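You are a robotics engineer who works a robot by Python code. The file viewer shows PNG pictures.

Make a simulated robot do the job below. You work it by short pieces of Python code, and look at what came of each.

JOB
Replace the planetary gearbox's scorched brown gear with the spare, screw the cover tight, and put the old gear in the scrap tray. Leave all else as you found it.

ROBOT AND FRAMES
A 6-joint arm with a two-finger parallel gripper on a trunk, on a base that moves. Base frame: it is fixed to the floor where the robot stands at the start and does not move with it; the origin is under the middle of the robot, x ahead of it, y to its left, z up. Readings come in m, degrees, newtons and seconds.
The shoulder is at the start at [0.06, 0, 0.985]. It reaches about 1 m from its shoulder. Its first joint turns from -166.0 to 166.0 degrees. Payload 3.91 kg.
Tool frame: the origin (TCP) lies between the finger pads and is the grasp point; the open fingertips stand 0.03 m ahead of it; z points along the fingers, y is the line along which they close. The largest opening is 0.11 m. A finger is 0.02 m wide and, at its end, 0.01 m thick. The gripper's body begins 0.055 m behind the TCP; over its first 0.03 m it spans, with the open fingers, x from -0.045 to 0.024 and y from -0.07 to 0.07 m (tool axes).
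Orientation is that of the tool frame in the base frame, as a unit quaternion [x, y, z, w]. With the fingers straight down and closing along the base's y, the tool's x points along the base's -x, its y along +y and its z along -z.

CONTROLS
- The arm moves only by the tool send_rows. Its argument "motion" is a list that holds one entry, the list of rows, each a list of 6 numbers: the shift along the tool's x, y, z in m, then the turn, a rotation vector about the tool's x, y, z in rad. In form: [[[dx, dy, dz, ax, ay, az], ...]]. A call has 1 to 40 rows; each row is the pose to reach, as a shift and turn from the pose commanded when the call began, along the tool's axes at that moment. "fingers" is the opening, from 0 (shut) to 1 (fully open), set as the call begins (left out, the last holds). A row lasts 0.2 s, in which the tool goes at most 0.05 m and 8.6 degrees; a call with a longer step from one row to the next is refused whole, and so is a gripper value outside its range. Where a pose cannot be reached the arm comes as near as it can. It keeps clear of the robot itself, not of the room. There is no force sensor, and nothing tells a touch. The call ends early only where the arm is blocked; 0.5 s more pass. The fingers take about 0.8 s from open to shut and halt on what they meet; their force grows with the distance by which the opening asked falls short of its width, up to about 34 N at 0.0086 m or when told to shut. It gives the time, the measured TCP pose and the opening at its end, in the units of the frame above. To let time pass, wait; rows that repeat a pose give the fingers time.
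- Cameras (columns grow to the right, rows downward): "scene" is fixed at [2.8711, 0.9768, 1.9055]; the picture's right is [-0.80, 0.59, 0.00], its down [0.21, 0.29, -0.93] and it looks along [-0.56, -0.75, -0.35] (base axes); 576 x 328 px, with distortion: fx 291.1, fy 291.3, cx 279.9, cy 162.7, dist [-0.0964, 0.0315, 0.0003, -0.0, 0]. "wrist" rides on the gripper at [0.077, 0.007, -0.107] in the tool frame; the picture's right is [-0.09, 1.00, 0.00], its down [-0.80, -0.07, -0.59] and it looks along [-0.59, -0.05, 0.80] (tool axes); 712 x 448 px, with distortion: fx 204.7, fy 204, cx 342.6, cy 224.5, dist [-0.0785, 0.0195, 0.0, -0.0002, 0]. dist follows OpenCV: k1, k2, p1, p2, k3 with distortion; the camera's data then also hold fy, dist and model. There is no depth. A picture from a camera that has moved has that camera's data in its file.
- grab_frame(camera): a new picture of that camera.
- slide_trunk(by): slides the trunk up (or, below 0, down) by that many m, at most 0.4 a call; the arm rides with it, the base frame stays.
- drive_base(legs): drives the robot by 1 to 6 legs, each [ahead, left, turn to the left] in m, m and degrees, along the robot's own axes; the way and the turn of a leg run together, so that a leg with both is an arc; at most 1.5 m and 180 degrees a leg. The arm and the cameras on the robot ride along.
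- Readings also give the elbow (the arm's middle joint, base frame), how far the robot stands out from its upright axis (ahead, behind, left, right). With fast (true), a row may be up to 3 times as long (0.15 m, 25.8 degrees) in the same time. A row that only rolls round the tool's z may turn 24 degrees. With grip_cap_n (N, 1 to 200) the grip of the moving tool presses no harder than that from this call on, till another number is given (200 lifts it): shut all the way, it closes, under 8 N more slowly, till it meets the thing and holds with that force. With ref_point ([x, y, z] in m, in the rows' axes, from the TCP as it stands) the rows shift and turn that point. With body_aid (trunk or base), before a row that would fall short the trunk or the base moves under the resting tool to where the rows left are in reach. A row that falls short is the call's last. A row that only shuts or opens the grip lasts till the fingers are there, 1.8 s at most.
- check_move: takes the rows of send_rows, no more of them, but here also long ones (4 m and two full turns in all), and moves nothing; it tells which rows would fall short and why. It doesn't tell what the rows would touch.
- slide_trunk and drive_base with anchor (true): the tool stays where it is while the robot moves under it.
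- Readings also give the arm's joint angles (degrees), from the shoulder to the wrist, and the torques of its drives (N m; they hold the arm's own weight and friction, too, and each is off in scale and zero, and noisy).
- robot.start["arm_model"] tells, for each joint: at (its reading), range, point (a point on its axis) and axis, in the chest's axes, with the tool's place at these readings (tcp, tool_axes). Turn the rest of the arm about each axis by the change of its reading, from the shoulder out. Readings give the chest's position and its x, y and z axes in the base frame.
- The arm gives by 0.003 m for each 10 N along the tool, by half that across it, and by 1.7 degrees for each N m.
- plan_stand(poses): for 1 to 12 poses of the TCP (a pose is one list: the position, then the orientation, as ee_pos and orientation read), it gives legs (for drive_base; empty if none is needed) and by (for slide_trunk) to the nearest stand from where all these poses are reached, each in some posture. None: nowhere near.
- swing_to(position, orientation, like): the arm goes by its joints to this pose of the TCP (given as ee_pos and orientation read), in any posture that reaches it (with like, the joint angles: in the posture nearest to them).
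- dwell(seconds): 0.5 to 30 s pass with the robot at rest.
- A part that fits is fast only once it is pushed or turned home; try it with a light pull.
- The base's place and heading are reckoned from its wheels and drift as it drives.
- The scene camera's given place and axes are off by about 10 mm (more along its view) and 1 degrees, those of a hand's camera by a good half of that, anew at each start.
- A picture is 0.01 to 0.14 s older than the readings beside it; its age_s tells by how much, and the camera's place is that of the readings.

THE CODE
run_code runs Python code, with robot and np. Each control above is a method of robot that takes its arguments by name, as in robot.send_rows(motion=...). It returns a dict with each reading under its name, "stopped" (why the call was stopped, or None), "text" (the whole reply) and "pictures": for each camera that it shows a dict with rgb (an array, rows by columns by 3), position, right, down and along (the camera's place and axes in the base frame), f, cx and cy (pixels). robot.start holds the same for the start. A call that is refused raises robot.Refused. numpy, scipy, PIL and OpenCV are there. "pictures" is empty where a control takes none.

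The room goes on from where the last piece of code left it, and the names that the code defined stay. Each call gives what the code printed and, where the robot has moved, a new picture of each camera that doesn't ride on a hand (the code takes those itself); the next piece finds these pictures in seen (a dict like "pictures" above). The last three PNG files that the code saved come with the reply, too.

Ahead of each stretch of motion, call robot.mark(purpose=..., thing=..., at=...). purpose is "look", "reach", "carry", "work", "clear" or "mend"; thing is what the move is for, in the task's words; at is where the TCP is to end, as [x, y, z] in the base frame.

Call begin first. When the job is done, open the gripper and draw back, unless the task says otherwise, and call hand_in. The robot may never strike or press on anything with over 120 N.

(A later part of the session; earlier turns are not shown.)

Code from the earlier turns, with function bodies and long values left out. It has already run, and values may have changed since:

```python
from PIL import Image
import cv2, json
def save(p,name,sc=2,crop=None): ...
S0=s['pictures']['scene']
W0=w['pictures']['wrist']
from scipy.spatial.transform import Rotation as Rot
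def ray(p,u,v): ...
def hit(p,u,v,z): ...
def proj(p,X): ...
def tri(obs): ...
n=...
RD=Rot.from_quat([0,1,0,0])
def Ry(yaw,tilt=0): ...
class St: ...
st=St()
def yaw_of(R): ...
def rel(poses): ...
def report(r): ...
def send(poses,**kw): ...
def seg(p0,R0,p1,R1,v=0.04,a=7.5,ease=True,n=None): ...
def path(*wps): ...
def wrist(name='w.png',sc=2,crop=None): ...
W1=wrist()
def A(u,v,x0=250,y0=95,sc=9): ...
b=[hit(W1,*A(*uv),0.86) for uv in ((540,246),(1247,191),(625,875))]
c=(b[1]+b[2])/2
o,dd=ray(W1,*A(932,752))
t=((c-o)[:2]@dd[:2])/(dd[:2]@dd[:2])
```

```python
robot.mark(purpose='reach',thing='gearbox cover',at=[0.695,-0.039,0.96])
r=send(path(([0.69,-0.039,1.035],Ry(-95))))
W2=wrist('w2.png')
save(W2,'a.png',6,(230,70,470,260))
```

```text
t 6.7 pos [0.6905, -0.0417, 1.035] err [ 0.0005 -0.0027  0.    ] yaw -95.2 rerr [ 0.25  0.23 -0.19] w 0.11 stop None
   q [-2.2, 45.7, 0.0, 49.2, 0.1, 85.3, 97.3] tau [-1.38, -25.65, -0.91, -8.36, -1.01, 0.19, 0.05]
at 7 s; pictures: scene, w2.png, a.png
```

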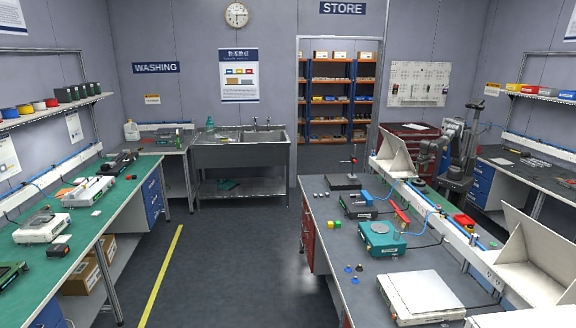

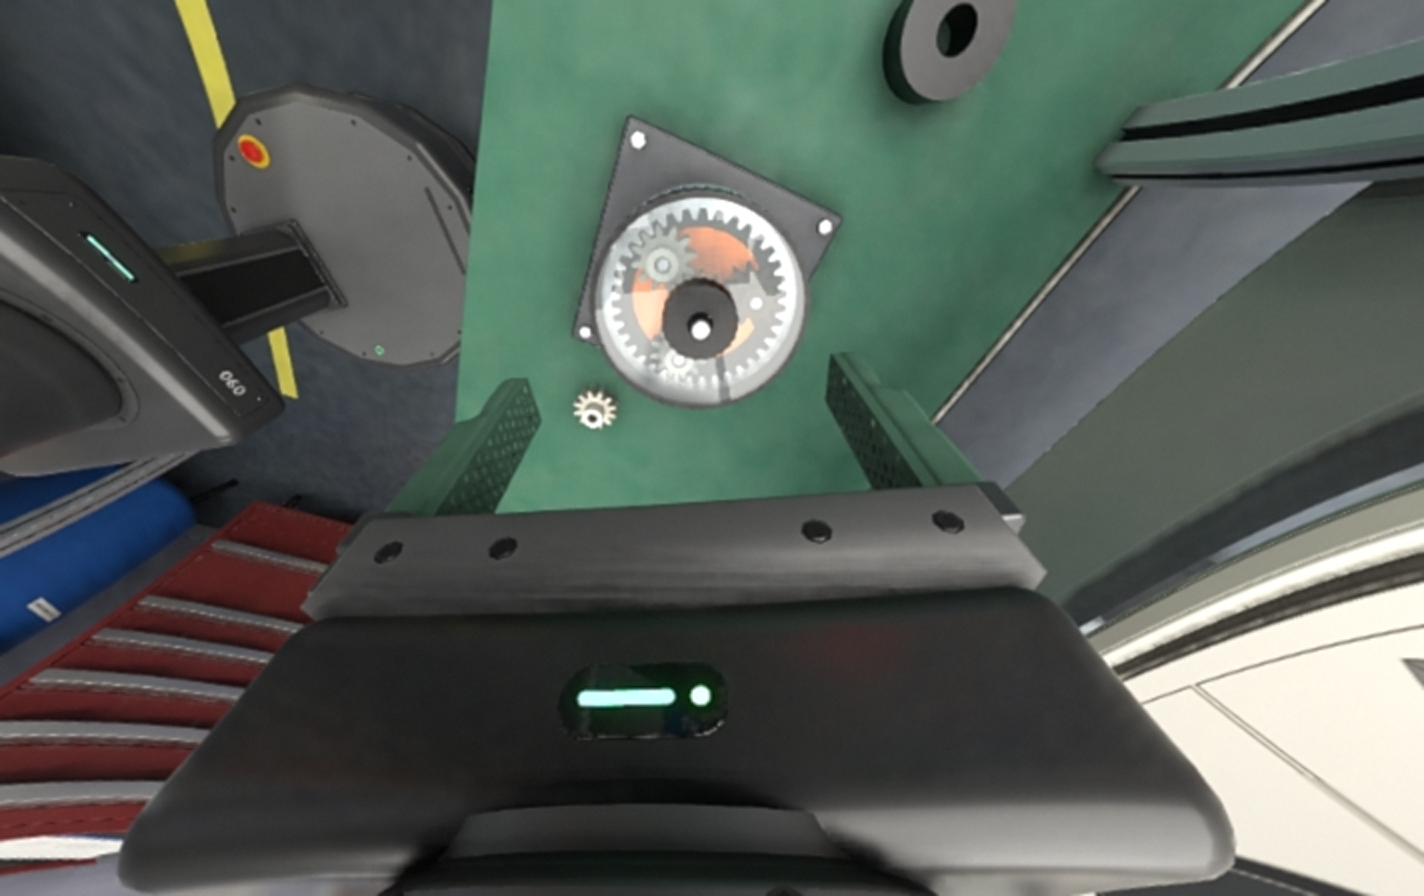

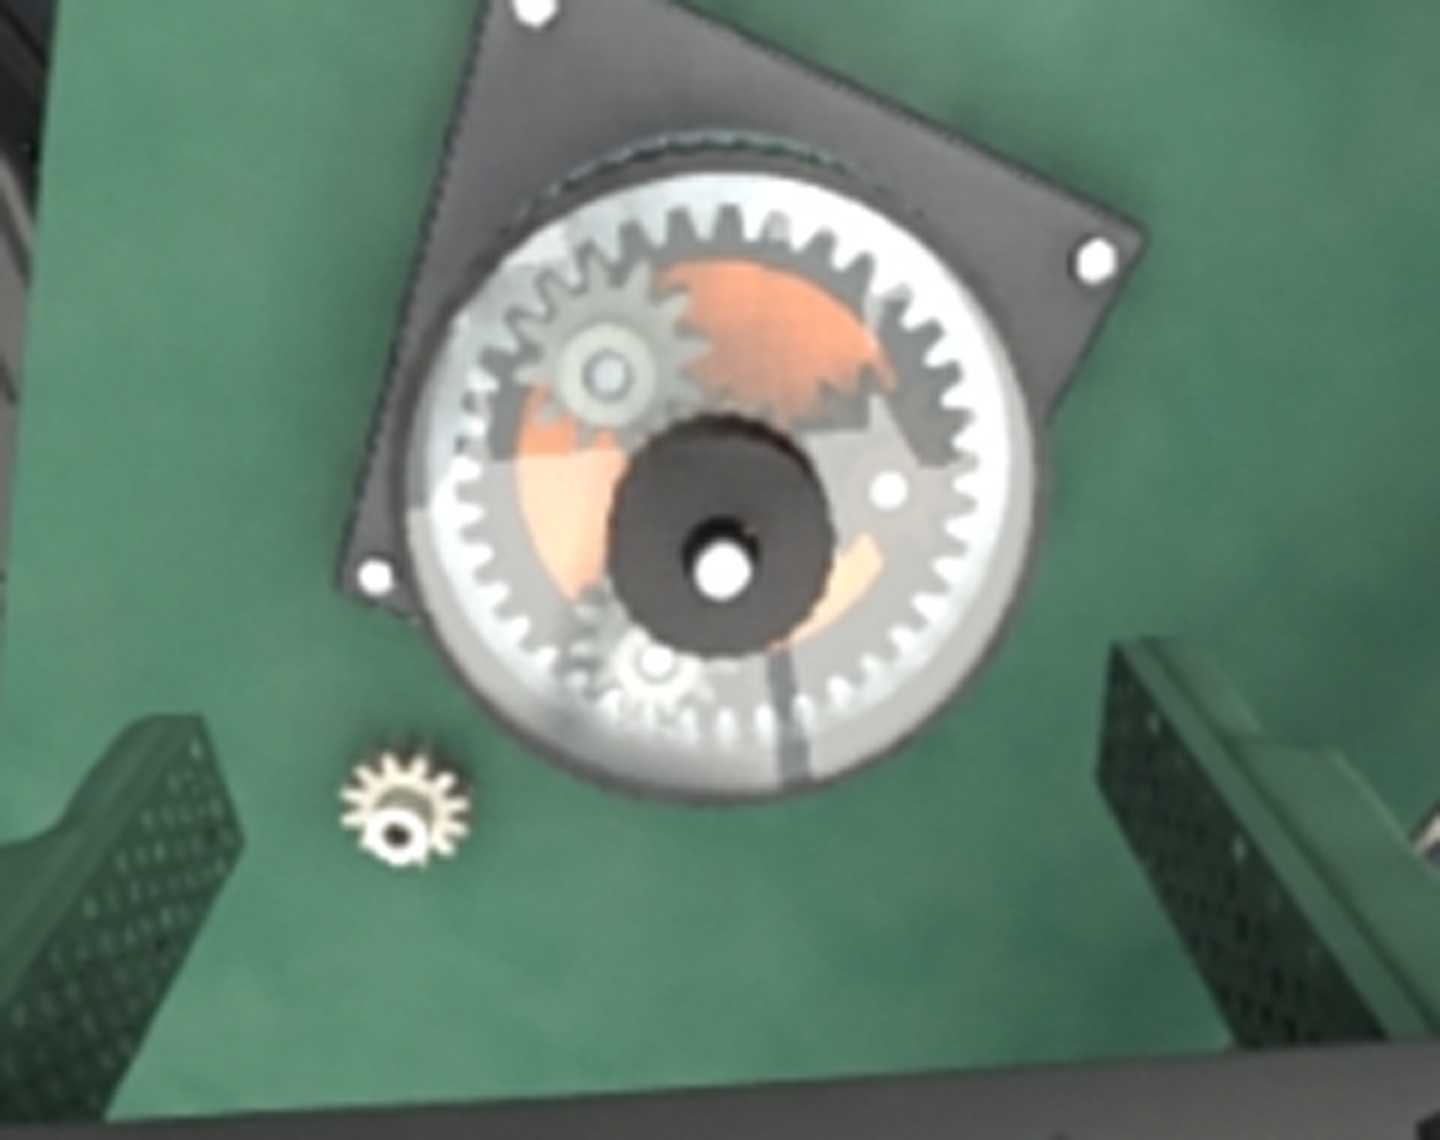

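```python
r=send(path(([0.695,-0.039,0.995],Ry(-163))),fingers=0.6)
W3=wrist('w2.png')
save(W3,'a.png',6,(230,50,470,260))
```

```text
t 9.4 pos [0.6943, -0.0397, 0.9956] err [-0.0007 -0.0007  0.0006] yaw -163.1 rerr [ 0.13 -0.1  -0.09] w 0.0662 stop None
   q [-2.3, 47.7, 0.0, 52.1, 0.1, 80.1, 165.2] tau [-0.54, -26.86, -1.13, -8.1, -1.01, 0.12, -0.11]
at 9 s; pictures: scene, w2.png, a.png
```

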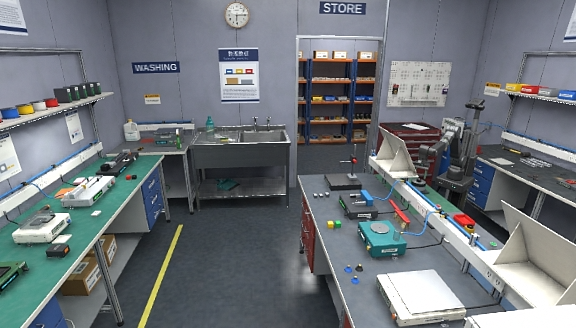

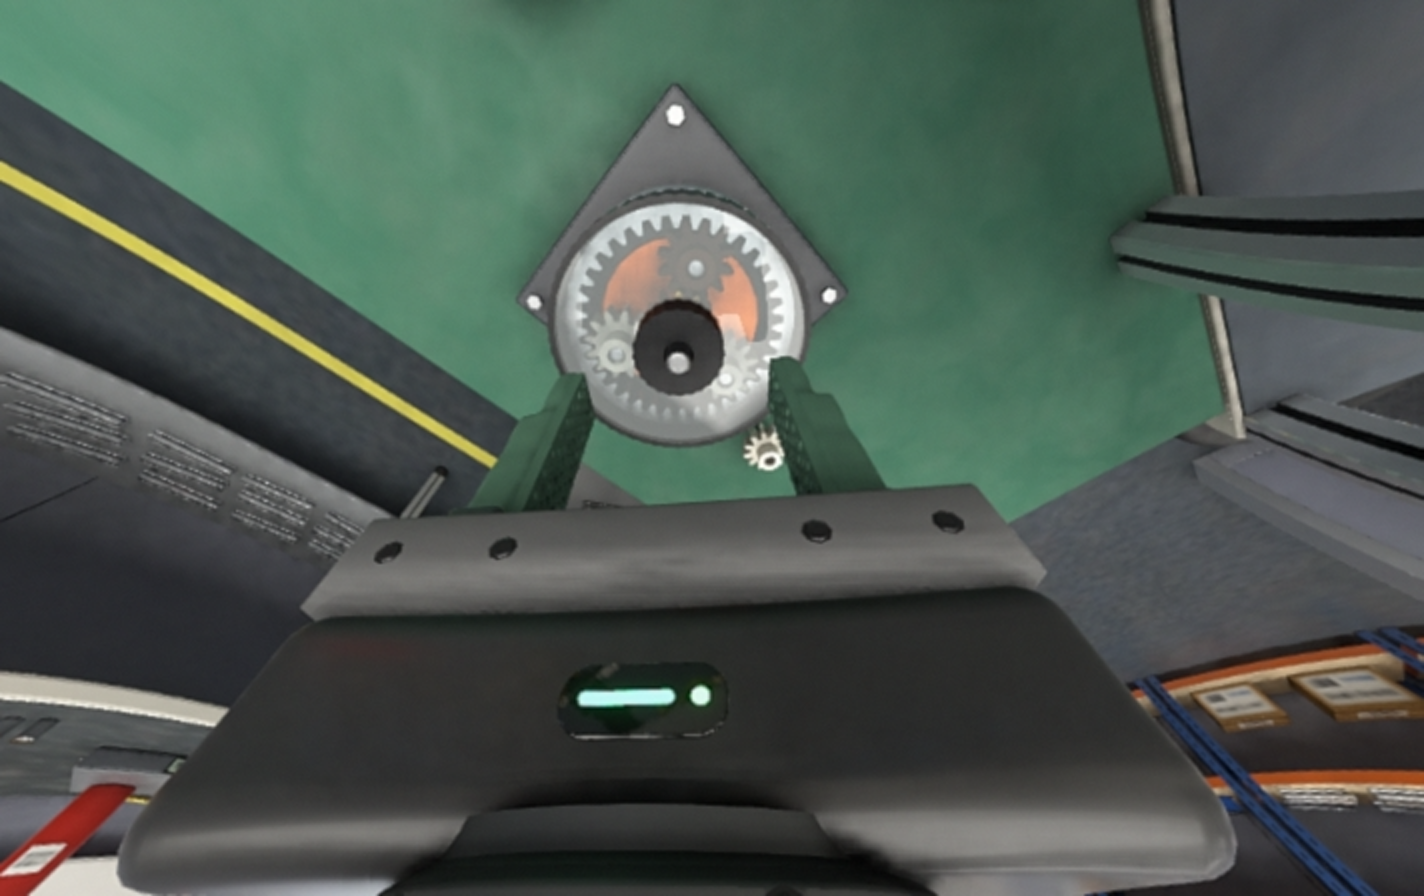

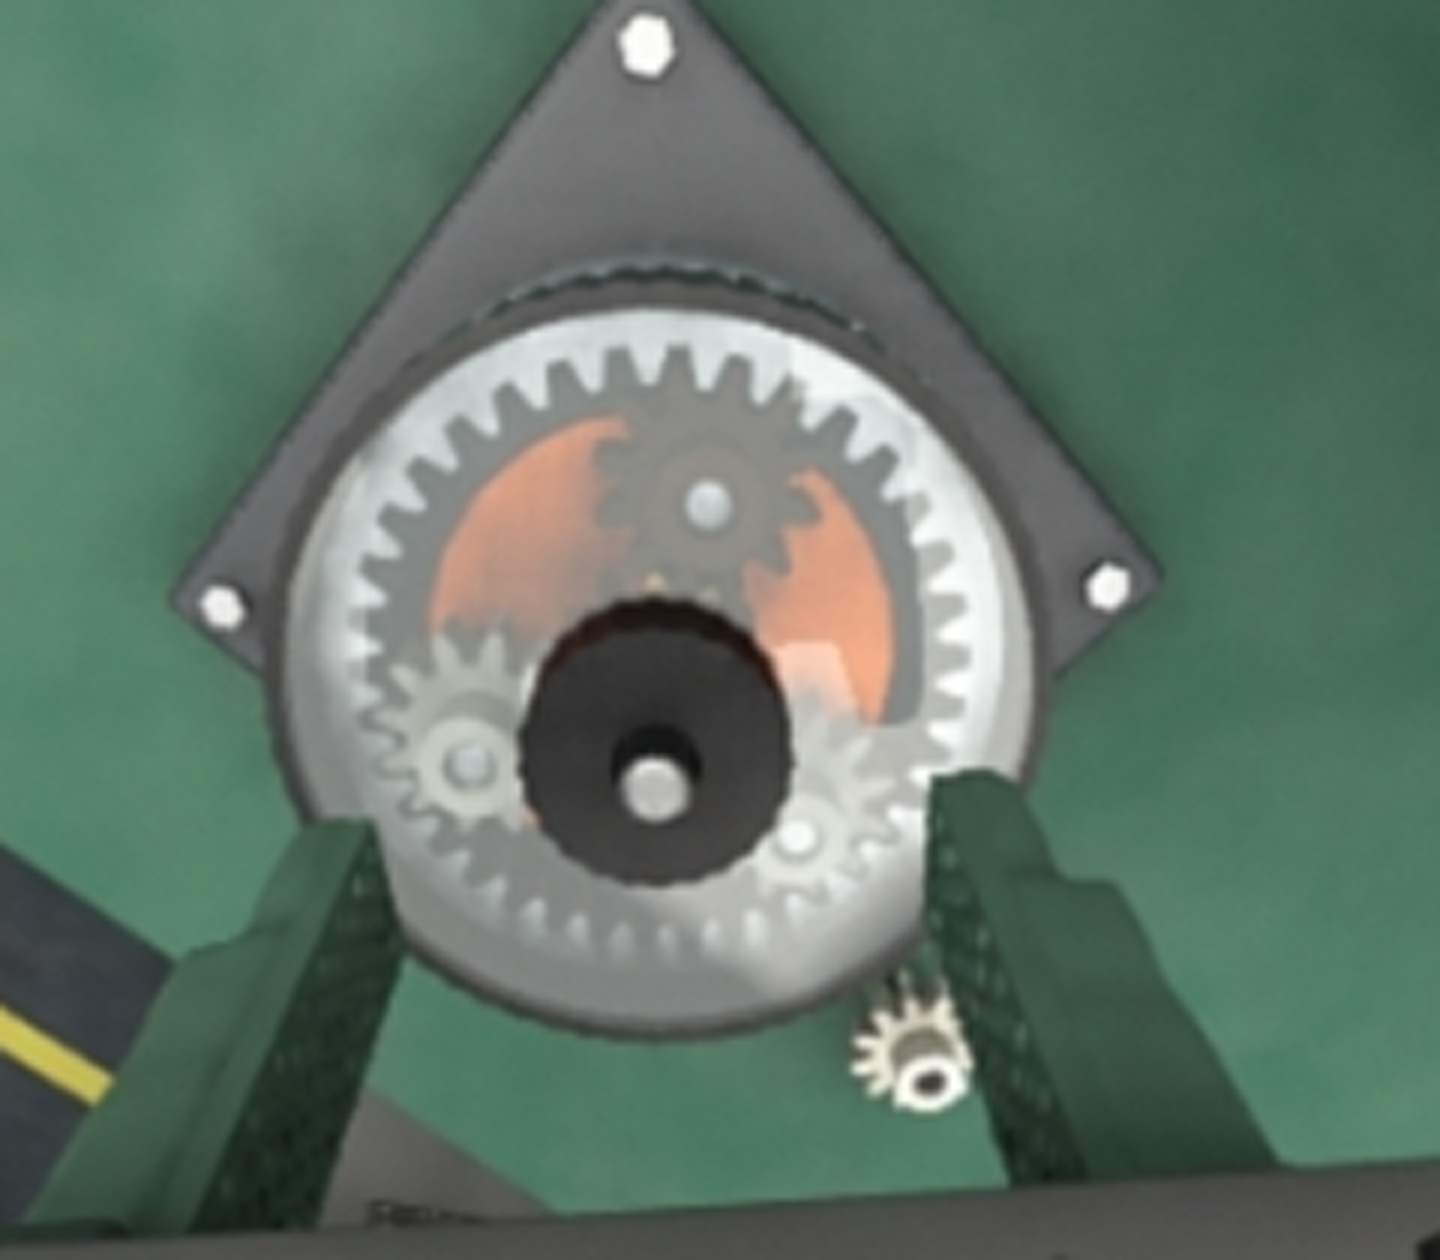

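```python
from scipy.optimize import least_squares
W0['ee']=np.array(robot.start['ee_pos']);W0['R']=Rot.from_quat(robot.start['orientation'])
def blob(p,u,v,r,dark=False):
    g=p['rgb'].astype(float).mean(2); g=-g if dark else g
    for _ in range(3):
        S=8; pat=cv2.getRectSubPix(g.astype(np.float32),(int(2*r+5)|1,int(2*r+5)|1),(float(u),float(v)))
        pat=cv2.resize(pat,None,fx=S,fy=S,interpolation=cv2.INTER_CUBIC); h=(pat.shape[0]-1)/2
        yy,xx=(np.mgrid[:pat.shape[0],:pat.shape[1]]-h)/S; m=np.hypot(xx,yy)<r
        lo,hi=np.percentile(pat[m],15),np.percentile(pat[m],92); wg=np.clip((pat-lo)/(hi-lo)-.4,0,.3)*m
        u+=(wg*xx).sum()/wg.sum(); v+=(wg*yy).sum()/wg.sum()
    return (u,v)
A0=lambda u,v:A(u,v,0,100,5); A2=lambda u,v:A(u,v,230,70,6); A3=lambda u,v:A(u,v,230,50,6)
obs=[('B1',W0,blob(W0,*A0(873,632),3.5)),('S',W0,blob(W0,*A0(703,627),2.5,True)),
('B1',W1,blob(W1,*A(540,246),4.5)),('B2',W1,blob(W1,*A(1247,191),4.5)),('S',W1,blob(W1,*A(207,424),3.3,True)),('C',W1,blob(W1,*A(932,752),6)),('P1',W1,A(1013,513)),('P2',W1,A(738,697)),
('B2',W2,blob(W2,318.7,69.3,6)),('B4',W2,blob(W2,*A2(1095,260),5.5)),('B1',W2,blob(W2,*A2(375,577),4.5)),('S',W2,blob(W2,*A2(396,834),3.5,True)),('C',W2,blob(W2,*A2(721,571),8)),('P1',W2,A2(608,374)),('P2',W2,A2(656,663)),('P3',W2,blob(W2,*A2(887,491),5)),
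('B4',W3,blob(W3,*A3(646,44),7)),('B2',W3,blob(W3,*A3(222,607),5.5)),('B3',W3,blob(W3,*A3(1108,587),5.5)),('S',W3,blob(W3,*A3(929,1082),3.8,True)),('C',W3,blob(W3,*A3(656,789),8)),('P1',W3,A3(468,765)),('P2',W3,A3(796,836)),('P3',W3,blob(W3,*A3(707,504),6)),('P3',W1,A(1021,822))]
def camtool(p):
    Ri=p['R'].inv(); return Ri.apply(p['position']-p['ee']),Ri.as_matrix()@np.stack([p['right'],p['down'],p['along']],1)
for p in (W0,W1,W2,W3): print(camtool(p)[0].round(4),Rot.from_matrix(camtool(p)[1]).as_rotvec(degrees=True).round(2))
T0=np.mean([camtool(p)[0] for p in (W0,W1,W2,W3)],0); RC0=Rot.from_matrix([camtool(p)[1] for p in (W0,W1,W2,W3)]).mean()
def fix(p,cal,dp=np.zeros(6)):
    q=dict(p); R=Rot.from_rotvec(dp[3:])*p['R']; M=(R*Rot.from_rotvec(cal[3:6])*RC0).as_matrix()
    q['position']=p['ee']+dp[:3]+R.apply(T0+cal[:3]); q['right'],q['down'],q['along']=M.T.copy(); return q
def BA(obs,init,extra=None,sp=.0004,sr=.0012):
    names=sorted({o[0] for o in obs}); views=[]
    for o in obs:
        if not any(o[1] is v for v in views): views.append(o[1])
    vi=[[i for i,v in enumerate(views) if v is o[1]][0] for o in obs]
    def un(x): return x[:6],x[6:6+6*len(views)].reshape(-1,6),dict(zip(names,x[6+6*len(views):].reshape(-1,3)))
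    def f(x):
        cal,dv,P=un(x); V=[fix(v,cal,d) for v,d in zip(views,dv)]
        r=[(proj(V[i],P[o[0]])[0]-o[2])/.3 for o,i in zip(obs,vi)]
        r+=[cal[:3]/.005,cal[3:]/.01,(dv[:,:3]/sp).ravel(),(dv[:,3:]/sr).ravel()]
        if extra: r.append(extra(cal,P))
        return np.concatenate(r)
    x0=np.r_[np.zeros(6+6*len(views)),np.concatenate([init[k] for k in names])]
    s=least_squares(f,x0,x_scale=1e-3,loss='soft_l1'); cal,dv,P=un(s.x)
    sd=np.sqrt(np.diag(np.linalg.inv(s.jac.T@s.jac)))
    print('cal mm',(cal[:3]*1e3).round(2),'deg',np.degrees(cal[3:]).round(2),'sd',(sd[:3]*1e3).round(2),np.degrees(sd[3:6]).round(2))
    print('res px',(s.fun[:2*len(obs)]*.3).round(1)); print('dv',(dv*1e3).round(1))
    for k,q in zip(names,sd[6+6*len(views):].reshape(-1,3)): print(k,P[k].round(4),(q*1e3).round(1))
    return cal,P,views,dv
init=dict(B1=[.611,-.058,.86],B2=[.675,.045,.86],B3=[.714,-.124,.86],B4=[.778,-.02,.86],S=[.597,-.122,.872],C=[.695,-.039,.949],P1=[.68,-.015,.92],P2=[.68,-.063,.92],P3=[.72,-.04,.92])
def ex(cal,P): return np.array([P['B1'][2]-P[k][2] for k in('B2','B3','B4')]+list(P['B1']+P['B4']-P['B2']-P['B3'])+[P['P1'][2]-P['P2'][2],P['P1'][2]-P['P3'][2]])/.0003
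cal,P,views,dv=BA(obs,init,ex)
print((P['B1']+P['B4'])/2,(P['P1']+P['P2']+P['P3'])/3)
```

```text
[ 0.0766  0.0067 -0.1058] [-27.59 -30.07  91.51]
[ 0.0771  0.0057 -0.1051] [-27.66 -30.08  91.54]
[ 0.0787  0.006  -0.1053] [-27.77 -30.23  91.49]
[ 0.0775  0.0071 -0.1065] [-27.62 -30.04  91.37]
cal mm [-2.9   2.4   0.02] deg [ 0.11 -0.49 -0.31] sd [1.74 0.81 5.  ] [0.14 0.41 0.14]
res px [-0.   0.   0.   0.   0.  -0.1  0.2  0.  -0.  -0.1 -0.2  0.   0.2  0.
 -0.3 -0.   0.  -0.1 -0.1  0.2  0.   0.   0.   0.1  0.1 -0.  -0.4  0.
  0.  -0.3  0.2 -0.1 -0.1 -0.1  0.2  0.1  0.  -0.  -0.1 -0.1 -0.1 -0.
  0.2 -0.1  0.1 -0.  -0.   0.3  0.1  0.4]
dv [[ 0.  -0.   0.1 -0.2 -0.1  0.1]
 [ 0.1 -0.1  0.2  0.1 -0.2 -0.4]
 [-0.   0.3 -0.1  0.1  0.1  0. ]
 [-0.1 -0.1 -0.2 -0.1 -0.1  0.3]]
B1 [ 0.6177 -0.0581  0.8648] [0.8 0.5 5.5]
B2 [0.6803 0.0444 0.8648] [0.6 0.9 5.5]
B3 [ 0.72   -0.1205  0.8648] [0.6 0.8 5.5]
B4 [ 0.7826 -0.018   0.8648] [0.8 0.6 5.5]
C [ 0.7004 -0.0379  0.9533] [0.6 0.5 5.2]
P1 [ 0.6856 -0.0114  0.9251] [0.6 0.5 5.2]
P2 [ 0.6845 -0.0637  0.9252] [0.5 0.5 5.2]
P3 [ 0.7305 -0.0386  0.925 ] [0.6 0.5 5.2]
S [ 0.6045 -0.1225  0.8742] [0.8 0.6 5.6]
[ 0.7001592  -0.03805174  0.86478285] [ 0.70019436 -0.0378885   0.92508852]
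at 9 s; pictures: none, as the robot has not moved
```

```python
r=robot.grab_frame(camera='wrist'); print(r.keys()); p=r['pictures']['wrist']; print({k:v for k,v in p.items() if k!='rgb'}); print(W3['position'],W3['right'])
r=robot.dwell(seconds=0.5); report(r); st.last=r
W4=wrist(None); print(camtool(W4)[0].round(4),Rot.from_matrix(camtool(W4)[1]).as_rotvec(degrees=True).round(2),W4['position'])
print(r['text'])
```

```text
dict_keys(['stopped', 'text', 'taken', 'pictures'])
{'position': array([ 0.7703, -0.0242,  1.1023]), 'right': array([ 0.2081, -0.978 , -0.0014]), 'down': array([-0.788 , -0.1685,  0.5921]), 'along': array([-0.5793, -0.1222, -0.8059]), 'f': 204.7, 'cx': 342.6, 'cy': 224.5, 'fy': 204.0, 'dist': array([-0.0785,  0.0195,  0.    , -0.0002,  0.    ]), 'model': 'radial', 'age_s': 0.048}
[ 0.7703 -0.0242  1.1023] [ 0.2081 -0.978  -0.0014]
t 9.9 pos [0.6943, -0.0398, 0.9957] err [-0.0007 -0.0008  0.0007] yaw -163.0 rerr [ 0.13 -0.1   0.02] w 0.0662 stop None
   q [-2.3, 47.7, 0.0, 52.1, 0.1, 80.1, 165.1] tau [-0.7, -26.38, -0.77, -8.27, -0.98, 0.16, -0.01]
[ 0.0774  0.0071 -0.1066] [-27.61 -30.03  91.41] [ 0.7702 -0.0242  1.1025]
clock: 9.9
ee_pos: [0.6943, -0.0398, 0.9957]
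orientation: [0.989, 0.148, 0.001, -0.001]
gripper_width: 0.0662
joint angles: [-2.3, 47.7, 0.0, 52.1, 0.1, 80.1, 165.1]
joint torques: [-0.7, -26.38, -0.77, -8.27, -0.98, 0.16, -0.01]
elbow: [0.3429, 0.0089, 1.3113]
trunk travel left (down, up): [-0.4, 0.14]
robot x, y, heading: [-0.0003, -0.0004, 0.1]
stands out: [0.796, 0.28, 0.28, 0.28]
chest position: [0.0013, -0.0008, 0.9854]
chest axes: [[1.0, 0.0, -0.0017], [0.0, 1.0, 0.0], [0.0017, 0.0, 1.0]]
at 10 s; pictures: scene
```

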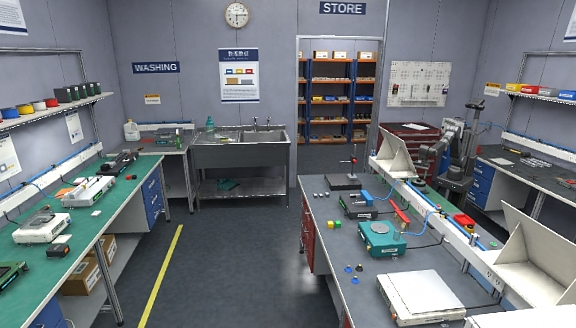

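```python
T0=np.array([0.0773,0.007,-0.1066]); RC0=Rot.from_rotvec([-27.61,-30.04,91.41],degrees=True)
def settle(p):
    p['R']=Rot.from_matrix(np.stack([p['right'],p['down'],p['along']],1))*RC0.inv(); p['ee']=p['position']-p['R'].apply(T0); return p
for p in (W0,W1,W2,W3,W4): settle(p); print(p['ee'].round(4),p['R'].as_quat().round(4))
def wrist(name='w.png',sc=2,crop=None):
    p=settle(robot.grab_frame(camera='wrist')['pictures']['wrist'])
    if name: save(p,name,sc,crop)
    print('settled',p['ee'].round(4),'err',((p['ee']-st.p)*1e3).round(1),'yaw %.2f'%yaw_of(p['R']),'rerr',np.degrees((p['R']*st.R.inv()).as_rotvec()).round(2))
    return p
def g(a,gm=.6): return (255*(a/255.)**gm).astype(np.uint8)
save(np.vstack([np.hstack([g(p['rgb'])[170:225,235:285],g(p['rgb'])[170:225,400:450]]) for p in (W0,W2)]),'a.png',12)
save(g(W3['rgb'])[170:230,270:410],'b.png',10)
```

```text
[0.4739 0.3076 1.0839] [ 9.e-04  1.e+00 -1.e-03  0.e+00]
[ 0.6596 -0.0306  1.0984] [ 0.2671  0.9637  0.0013 -0.0025]
[ 0.6894 -0.0405  1.034 ] [ 0.7391  0.6736 -0.0013 -0.0017]
[ 0.6945 -0.0398  0.9956] [ 9.891e-01  1.473e-01  9.000e-04 -1.000e-03]
[ 0.6944 -0.0399  0.9957] [ 0.989   0.1481  0.0011 -0.001 ]
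at 10 s; pictures: a.png, b.png
```

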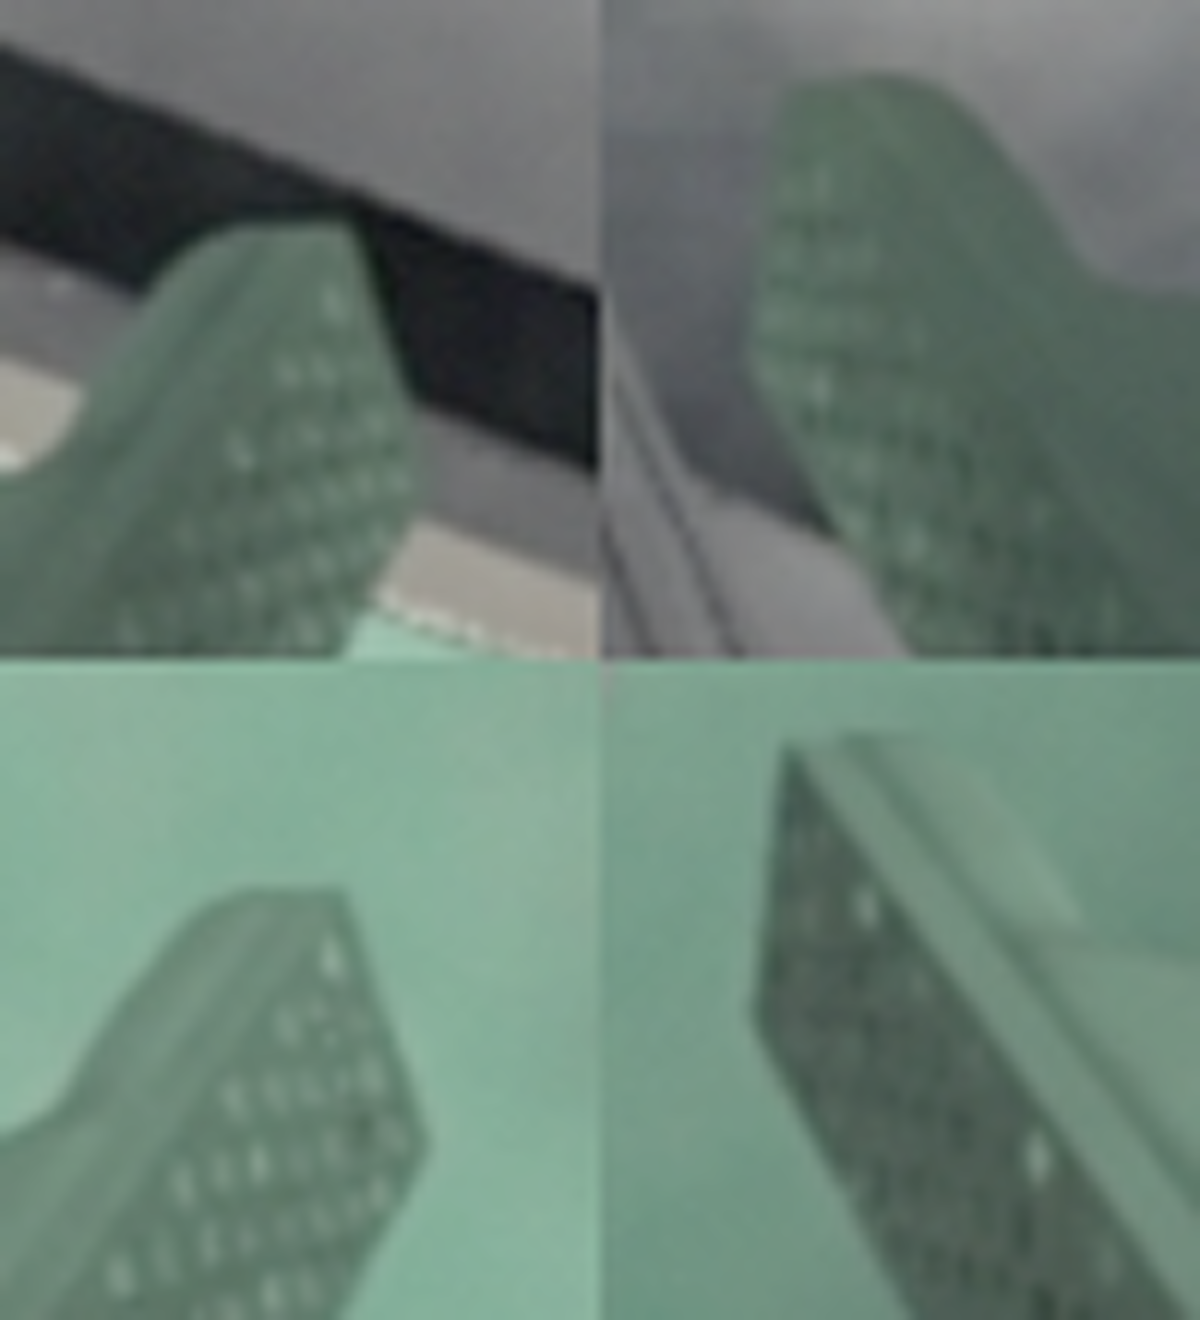

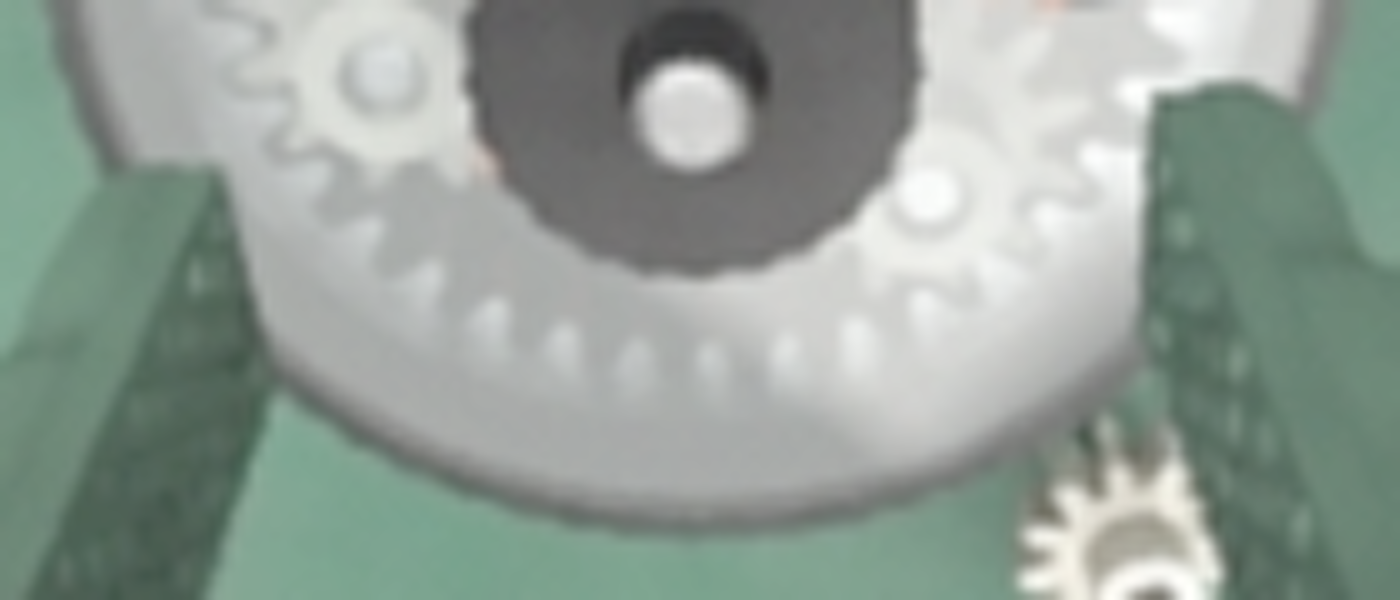

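```python
TOOL=dict(W0); TOOL['ee']=np.zeros(3); TOOL['R']=Rot.identity()
fing=[((.01,-.055,.03),A(345,888-660,235,170,12)),((-.01,-.055,.03),A(432,1150-660,235,170,12)),((.01,.055,.03),A(783-600,742-660,400,170,12)),((-.01,.055,.03),A(750-600,1020-660,400,170,12)),
((.01,-.033,.03),A(220,170,270,170,10)),((.01,.033,.03),A(1152,95,270,170,10))]
def exf(cal,P):
    c=fix(TOOL,cal); return np.r_[ex(cal,P),np.concatenate([(proj(c,X)[0]-uv)/.6 for X,uv in fing])]
for e in (ex,exf):
    cal,P,views,dv=BA(obs,init,e)
    print((P['B1']+P['B4'])/2,(P['P1']+P['P2']+P['P3'])/3); print('fing',(exf(cal,P)[-12:]*.6).round(1))
def circ(c,r,z,n=120):
    t=np.linspace(0,2*np.pi,n); return np.stack([c[0]+r*np.cos(t),c[1]+r*np.sin(t),np.full(n,z)],1)
def over(p,curves,name,sc,crop,gm=1):
    a=cv2.resize(np.ascontiguousarray(g(p['rgb'],gm)[crop[1]:crop[3],crop[0]:crop[2]]),None,fx=sc,fy=sc,interpolation=cv2.INTER_CUBIC)
    cols=[(255,0,0),(0,0,255),(255,255,0),(255,0,255),(0,255,255),(0,255,0)]
    for i,X in enumerate(curves):
        uv=(proj(p,X)-crop[:2]+.5)*sc-.5
        for u,v in uv: cv2.circle(a,(int(round(u)),int(round(v))),1,cols[i%6],-1)
    if name: Image.fromarray(a).save(name)
    return a
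V=[fix(v,cal,d) for v,d in zip(views,dv)]
C=P['C'].copy()
def fitc(items,c=None):
    def f(x):
        cc=c if c is not None else x[2:4]
        return np.array([np.linalg.norm(hit(p,*uv,x[1])[:2]-cc[:2])-x[0] for p,uv in items])
    s=least_squares(f,[.03,.93]+([] if c is not None else list(C[:2])),x_scale=1e-3); return s.x.round(4),(s.fun*1e3).round(1)
print('boss top',fitc([(V[3],A3(*uv)) for uv in ((520,755),(793,755),(657,887),(657,624))]+[(V[2],A2(*uv)) for uv in ((608,545),(835,545),(722,660))]+[(V[1],A(*uv)) for uv in ((810,720),(1055,720),(930,607),(930,843))]))
print('cover top',fitc([(V[3],A3(*uv)) for uv in ((265,690),(1056,690),(665,1043),(660,285))]+[(V[2],A2(*uv)) for uv in ((394,490),(1050,490),(722,806),(722,150))]+[(V[1],A(*uv)) for uv in ((572,660),(1284,660),(930,1007),(925,315))]))
print('ring top',fitc([(V[3],A3(*uv)) for uv in ((320,650),(1002,650),(660,310))]+[(V[2],A2(*uv)) for uv in ((722,172),(1008,460))]+[(V[1],A(*uv)) for uv in ((592,630),(1245,630),(925,338))],C))
```

```text
cal mm [-5.03  2.12  0.16] deg [ 0.05 -0.11 -0.17] sd [1.65 0.8  5.  ] [0.15 0.38 0.15]
res px [-0.1  0.1  0.   0.  -0.  -0.1  0.2 -0.1 -0.1 -0.  -0.1 -0.   0.2 -0.1
 -0.3  0.   0.  -0.1 -0.   0.1  0.1  0.1  0.2  0.1  0.   0.1 -0.4  0.1
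  0.1 -0.2  0.1 -0.  -0.   0.   0.2 -0.  -0.1 -0.1 -0.2 -0.  -0.1 -0.1
  0.2 -0.2  0.  -0.  -0.   0.3  0.2  0.4]
dv [[ 0.  -0.1  0.1 -0.5 -0.2  0.1]
 [-0.1  0.2  0.2  0.4  0.2 -0.1]
 [ 0.1 -0.2  0.1 -0.2 -0.2  0.3]
 [-0.   0.1 -0.8 -0.  -0.  -0.2]]
B1 [ 0.617  -0.0583  0.8634] [0.8 0.5 5.5]
B2 [0.68   0.0443 0.8634] [0.6 0.9 5.5]
B3 [ 0.7196 -0.1212  0.8634] [0.7 0.8 5.5]
B4 [ 0.7826 -0.0185  0.8634] [0.8 0.6 5.5]
C [ 0.6998 -0.0384  0.9532] [0.5 0.5 5.2]
P1 [ 0.6852 -0.0119  0.9246] [0.6 0.5 5.2]
P2 [ 0.6839 -0.0641  0.9247] [0.5 0.5 5.2]
P3 [ 0.7299 -0.0391  0.9244] [0.6 0.5 5.2]
S [ 0.6037 -0.123   0.8723] [0.8 0.7 5.6]
[ 0.69982849 -0.03842157  0.86340327] [ 0.69964902 -0.03836545  0.92456386]
fing [ 0.1 -0.4  0.5  0.3 -1.   0.1 -1.2  1.2  0.8 -0.9 -1.6 -0.4]
cal mm [-5.99  1.78  1.4 ] deg [ 0.02  0.06 -0.13] sd [0.79 0.47 0.64] [0.12 0.27 0.13]
res px [-0.1  0.2  0.   0.  -0.1 -0.1  0.2 -0.1 -0.1 -0.1 -0.1 -0.   0.2 -0.1
 -0.3  0.   0.  -0.1 -0.   0.1  0.   0.1  0.2  0.1  0.   0.1 -0.3  0.1
  0.1 -0.2  0.1 -0.1  0.   0.   0.2 -0.  -0.1 -0.1 -0.2 -0.  -0.1 -0.
  0.2 -0.2  0.  -0.  -0.   0.3  0.2  0.4]
dv [[ 0.1 -0.1  0.1 -0.7 -0.4  0.2]
 [-0.2  0.3  0.2  0.6  0.3 -0.1]
 [ 0.1 -0.1  0.1 -0.2 -0.2  0.3]
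 [-0.  -0.1 -0.7 -0.1 -0.1 -0.2]]
B1 [ 0.6167 -0.0582  0.8619] [0.7 0.5 2. ]
B2 [0.6798 0.0444 0.8619] [0.4 0.8 2.1]
B3 [ 0.7193 -0.1213  0.8619] [0.6 0.8 2.1]
B4 [ 0.7824 -0.0186  0.8619] [0.8 0.6 2.1]
C [ 0.6995 -0.0384  0.9524] [0.4 0.4 1.1]
P1 [ 0.6849 -0.0119  0.9236] [0.4 0.4 1.3]
P2 [ 0.6836 -0.064   0.9237] [0.4 0.5 1.3]
P3 [ 0.7295 -0.0391  0.9235] [0.4 0.4 1.3]
S [ 0.6034 -0.1229  0.8706] [0.7 0.7 2.2]
[ 0.69955646 -0.03841854  0.8619045 ] [ 0.69934543 -0.0383657   0.92359757]
fing [-0.3 -0.2  0.1  0.8  0.1  0.1 -0.2  1.4  0.6 -0.7 -0.9 -0.4]
boss top (array([ 0.0186,  0.9435,  0.6993, -0.0383]), array([-0.4,  0.1,  0.5,  0.2, -0.5, -0. ,  0.3, -0.6,  0.1,  0.5, -0.3]))
cover top (array([ 0.0561,  0.9303,  0.6995, -0.0383]), array([ 0.1,  1.2,  0.7, -0.2, -0.7,  0.1, -0.4,  0.4, -1. , -0.7, -0.3,
        0.6]))
ring top (array([0.0522, 0.9175]), array([-0.7,  0.1,  0.2,  0.7, -0.2,  1.3, -0.3, -1. ]))
at 10 s; pictures: none, as the robot has not moved
```

```python
C=np.array([0.6995,-0.0384,0])
def at(z,dx=0,dy=0,c=None):
    c=C if c is None else c; return np.array([c[0]+dx,c[1]+dy,z])
r=send(path((at(0.9625,.0004,.0005),None,dict(v=.012))),fingers=0.5)
W5=wrist('a.png',6,(230,90,470,270))
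r=send([(st.p,st.R)],fingers=0.0)
W6=wrist('b.png',6,(230,90,470,270))
```

```text
t 11.0 pos [0.7006, -0.0393, 0.9631] err [ 0.0007 -0.0014  0.0006] yaw -163.0 rerr [0.11 0.02 0.02] w 0.055 stop None
   q [-2.3, 50.0, 0.0, 53.1, 0.1, 76.8, 165.2] tau [-1.03, -24.66, -1.38, -7.56, -0.88, -0.28, -0.01]
settled [ 0.7006 -0.0379  0.9619] err [ 0.7 -0.  -0.6] yaw -163.07 rerr [ 0.05  0.14 -0.07]
t 12.0 pos [0.6999, -0.0379, 0.9626] err [ 0.     -0.      0.0001] yaw -163.0 rerr [0.11 0.02 0.02] w 0.0364 stop None
   q [-2.4, 50.1, 0.0, 53.0, 0.0, 76.9, 165.3] tau [0.45, -24.66, -1.07, -7.89, -1.07, -0.01, -0.03]
settled [ 0.6997 -0.0375  0.9623] err [-0.2  0.4 -0.2] yaw -163.03 rerr [-0.04  0.21 -0.03]
at 12 s; pictures: scene, a.png, b.png
```

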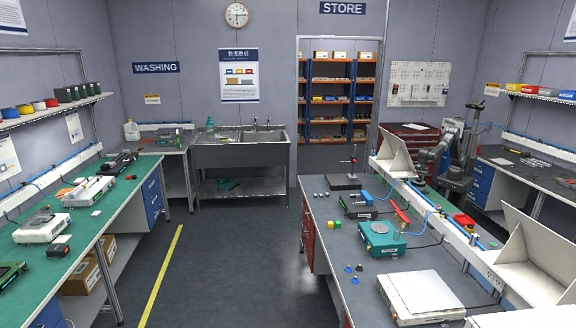

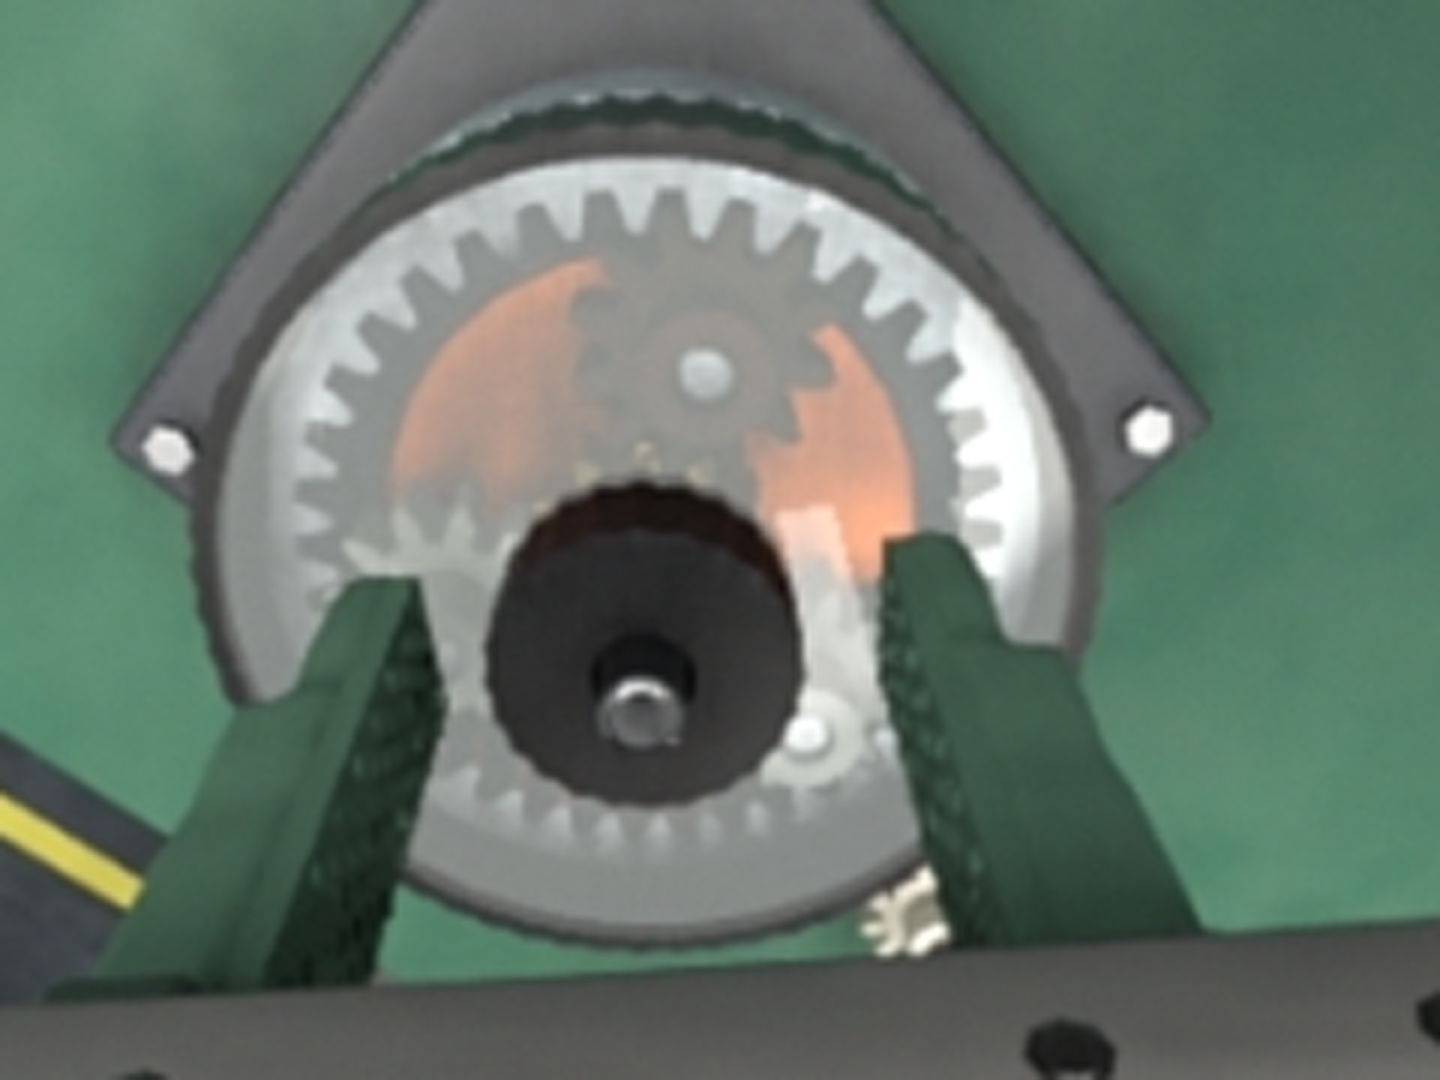

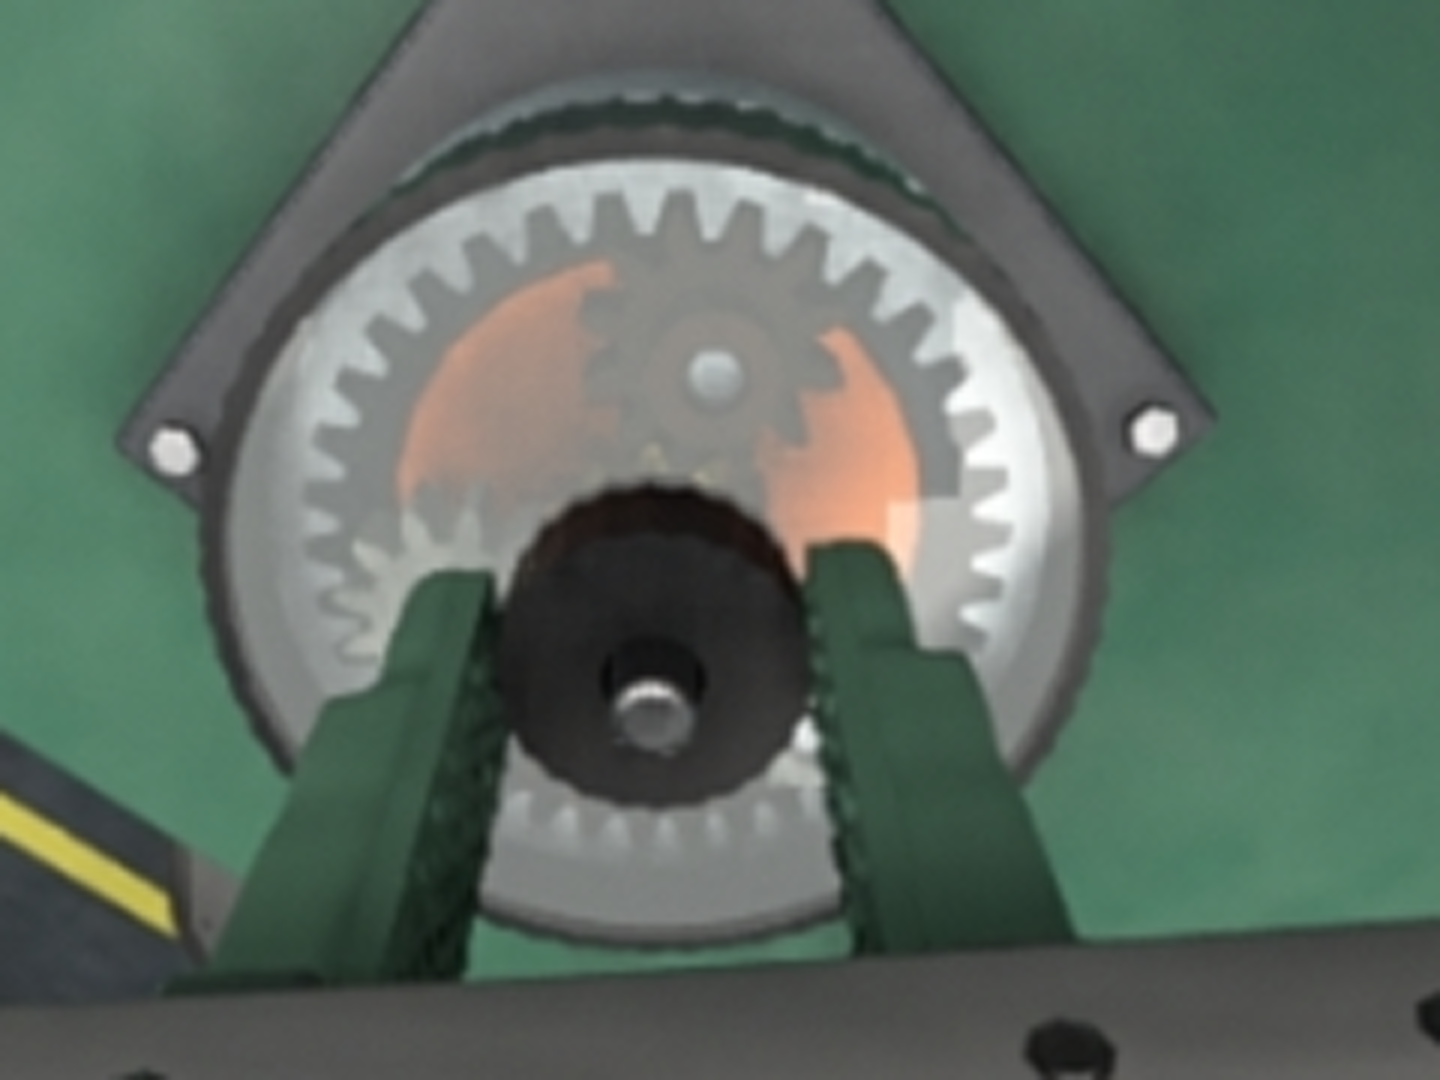

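```python
def roll(y0,y1,p1=None,step=8.0):
    n=int(np.ceil(abs(y1-y0)/step)); p0=st.p.copy(); p1=p0 if p1 is None else np.array(p1)
    return [(p0+(p1-p0)*i/n,Ry(y0+(y1-y0)*i/n)) for i in range(1,n+1)]
robot.mark(purpose='work',thing='gearbox cover',at=[0.6995,-0.0384,0.966])
r=send(roll(-163,-67,at(0.9633,.0002,.0002)))
W7=wrist('a.png',6,(230,90,470,270))
```

```text
t 14.8 pos [0.7, -0.0376, 0.9632] err [ 0.0003  0.0006 -0.0001] yaw -66.8 rerr [-0.1   0.06  0.16] w 0.0364 stop None
   q [-2.4, 49.9, 0.0, 53.2, 0.0, 76.8, 69.3] tau [1.6, -25.97, -1.09, -7.05, -1.67, 0.36, -0.02]
settled [ 0.6991 -0.0382  0.9628] err [-0.6  0.  -0.5] yaw -66.99 rerr [-0.11 -0.07  0.01]
at 15 s; pictures: scene, a.png
```

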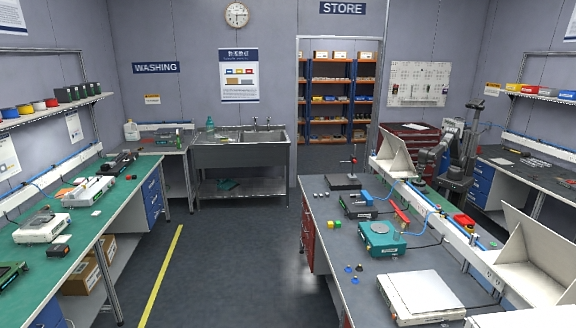

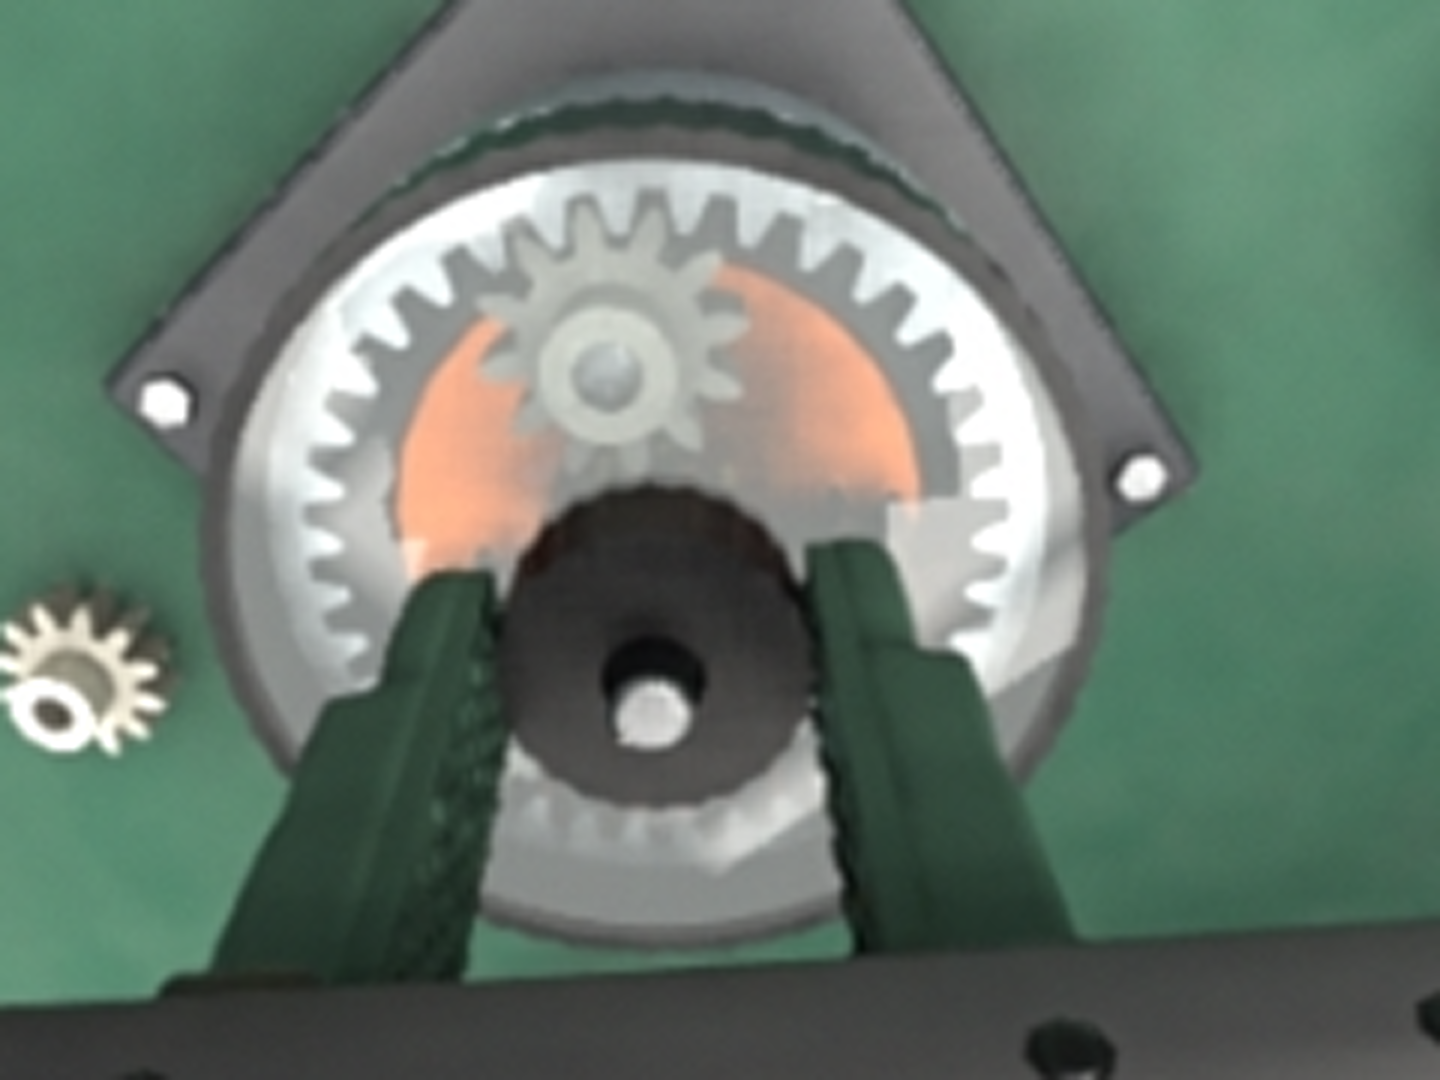

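```python
r=send(roll(-67,168,at(0.9665,.0002,.0002),step=8.4))
W8=wrist('a.png',6,(230,90,470,270))
```

```text
t 20.8 pos [0.701, -0.0396, 0.9669] err [ 0.0013 -0.0014  0.0004] yaw 168.3 rerr [0.13 0.1  0.29] w 0.0364 stop None
   q [-2.4, 49.7, 0.0, 53.2, 0.1, 77.0, -166.1] tau [1.1, -30.75, -1.24, -8.87, -1.84, 1.0, -0.01]
settled [ 0.6997 -0.0387  0.9638] err [ 0.  -0.5 -2.7] yaw 168.27 rerr [0.1  0.23 0.27]
at 21 s; pictures: scene, a.png
```

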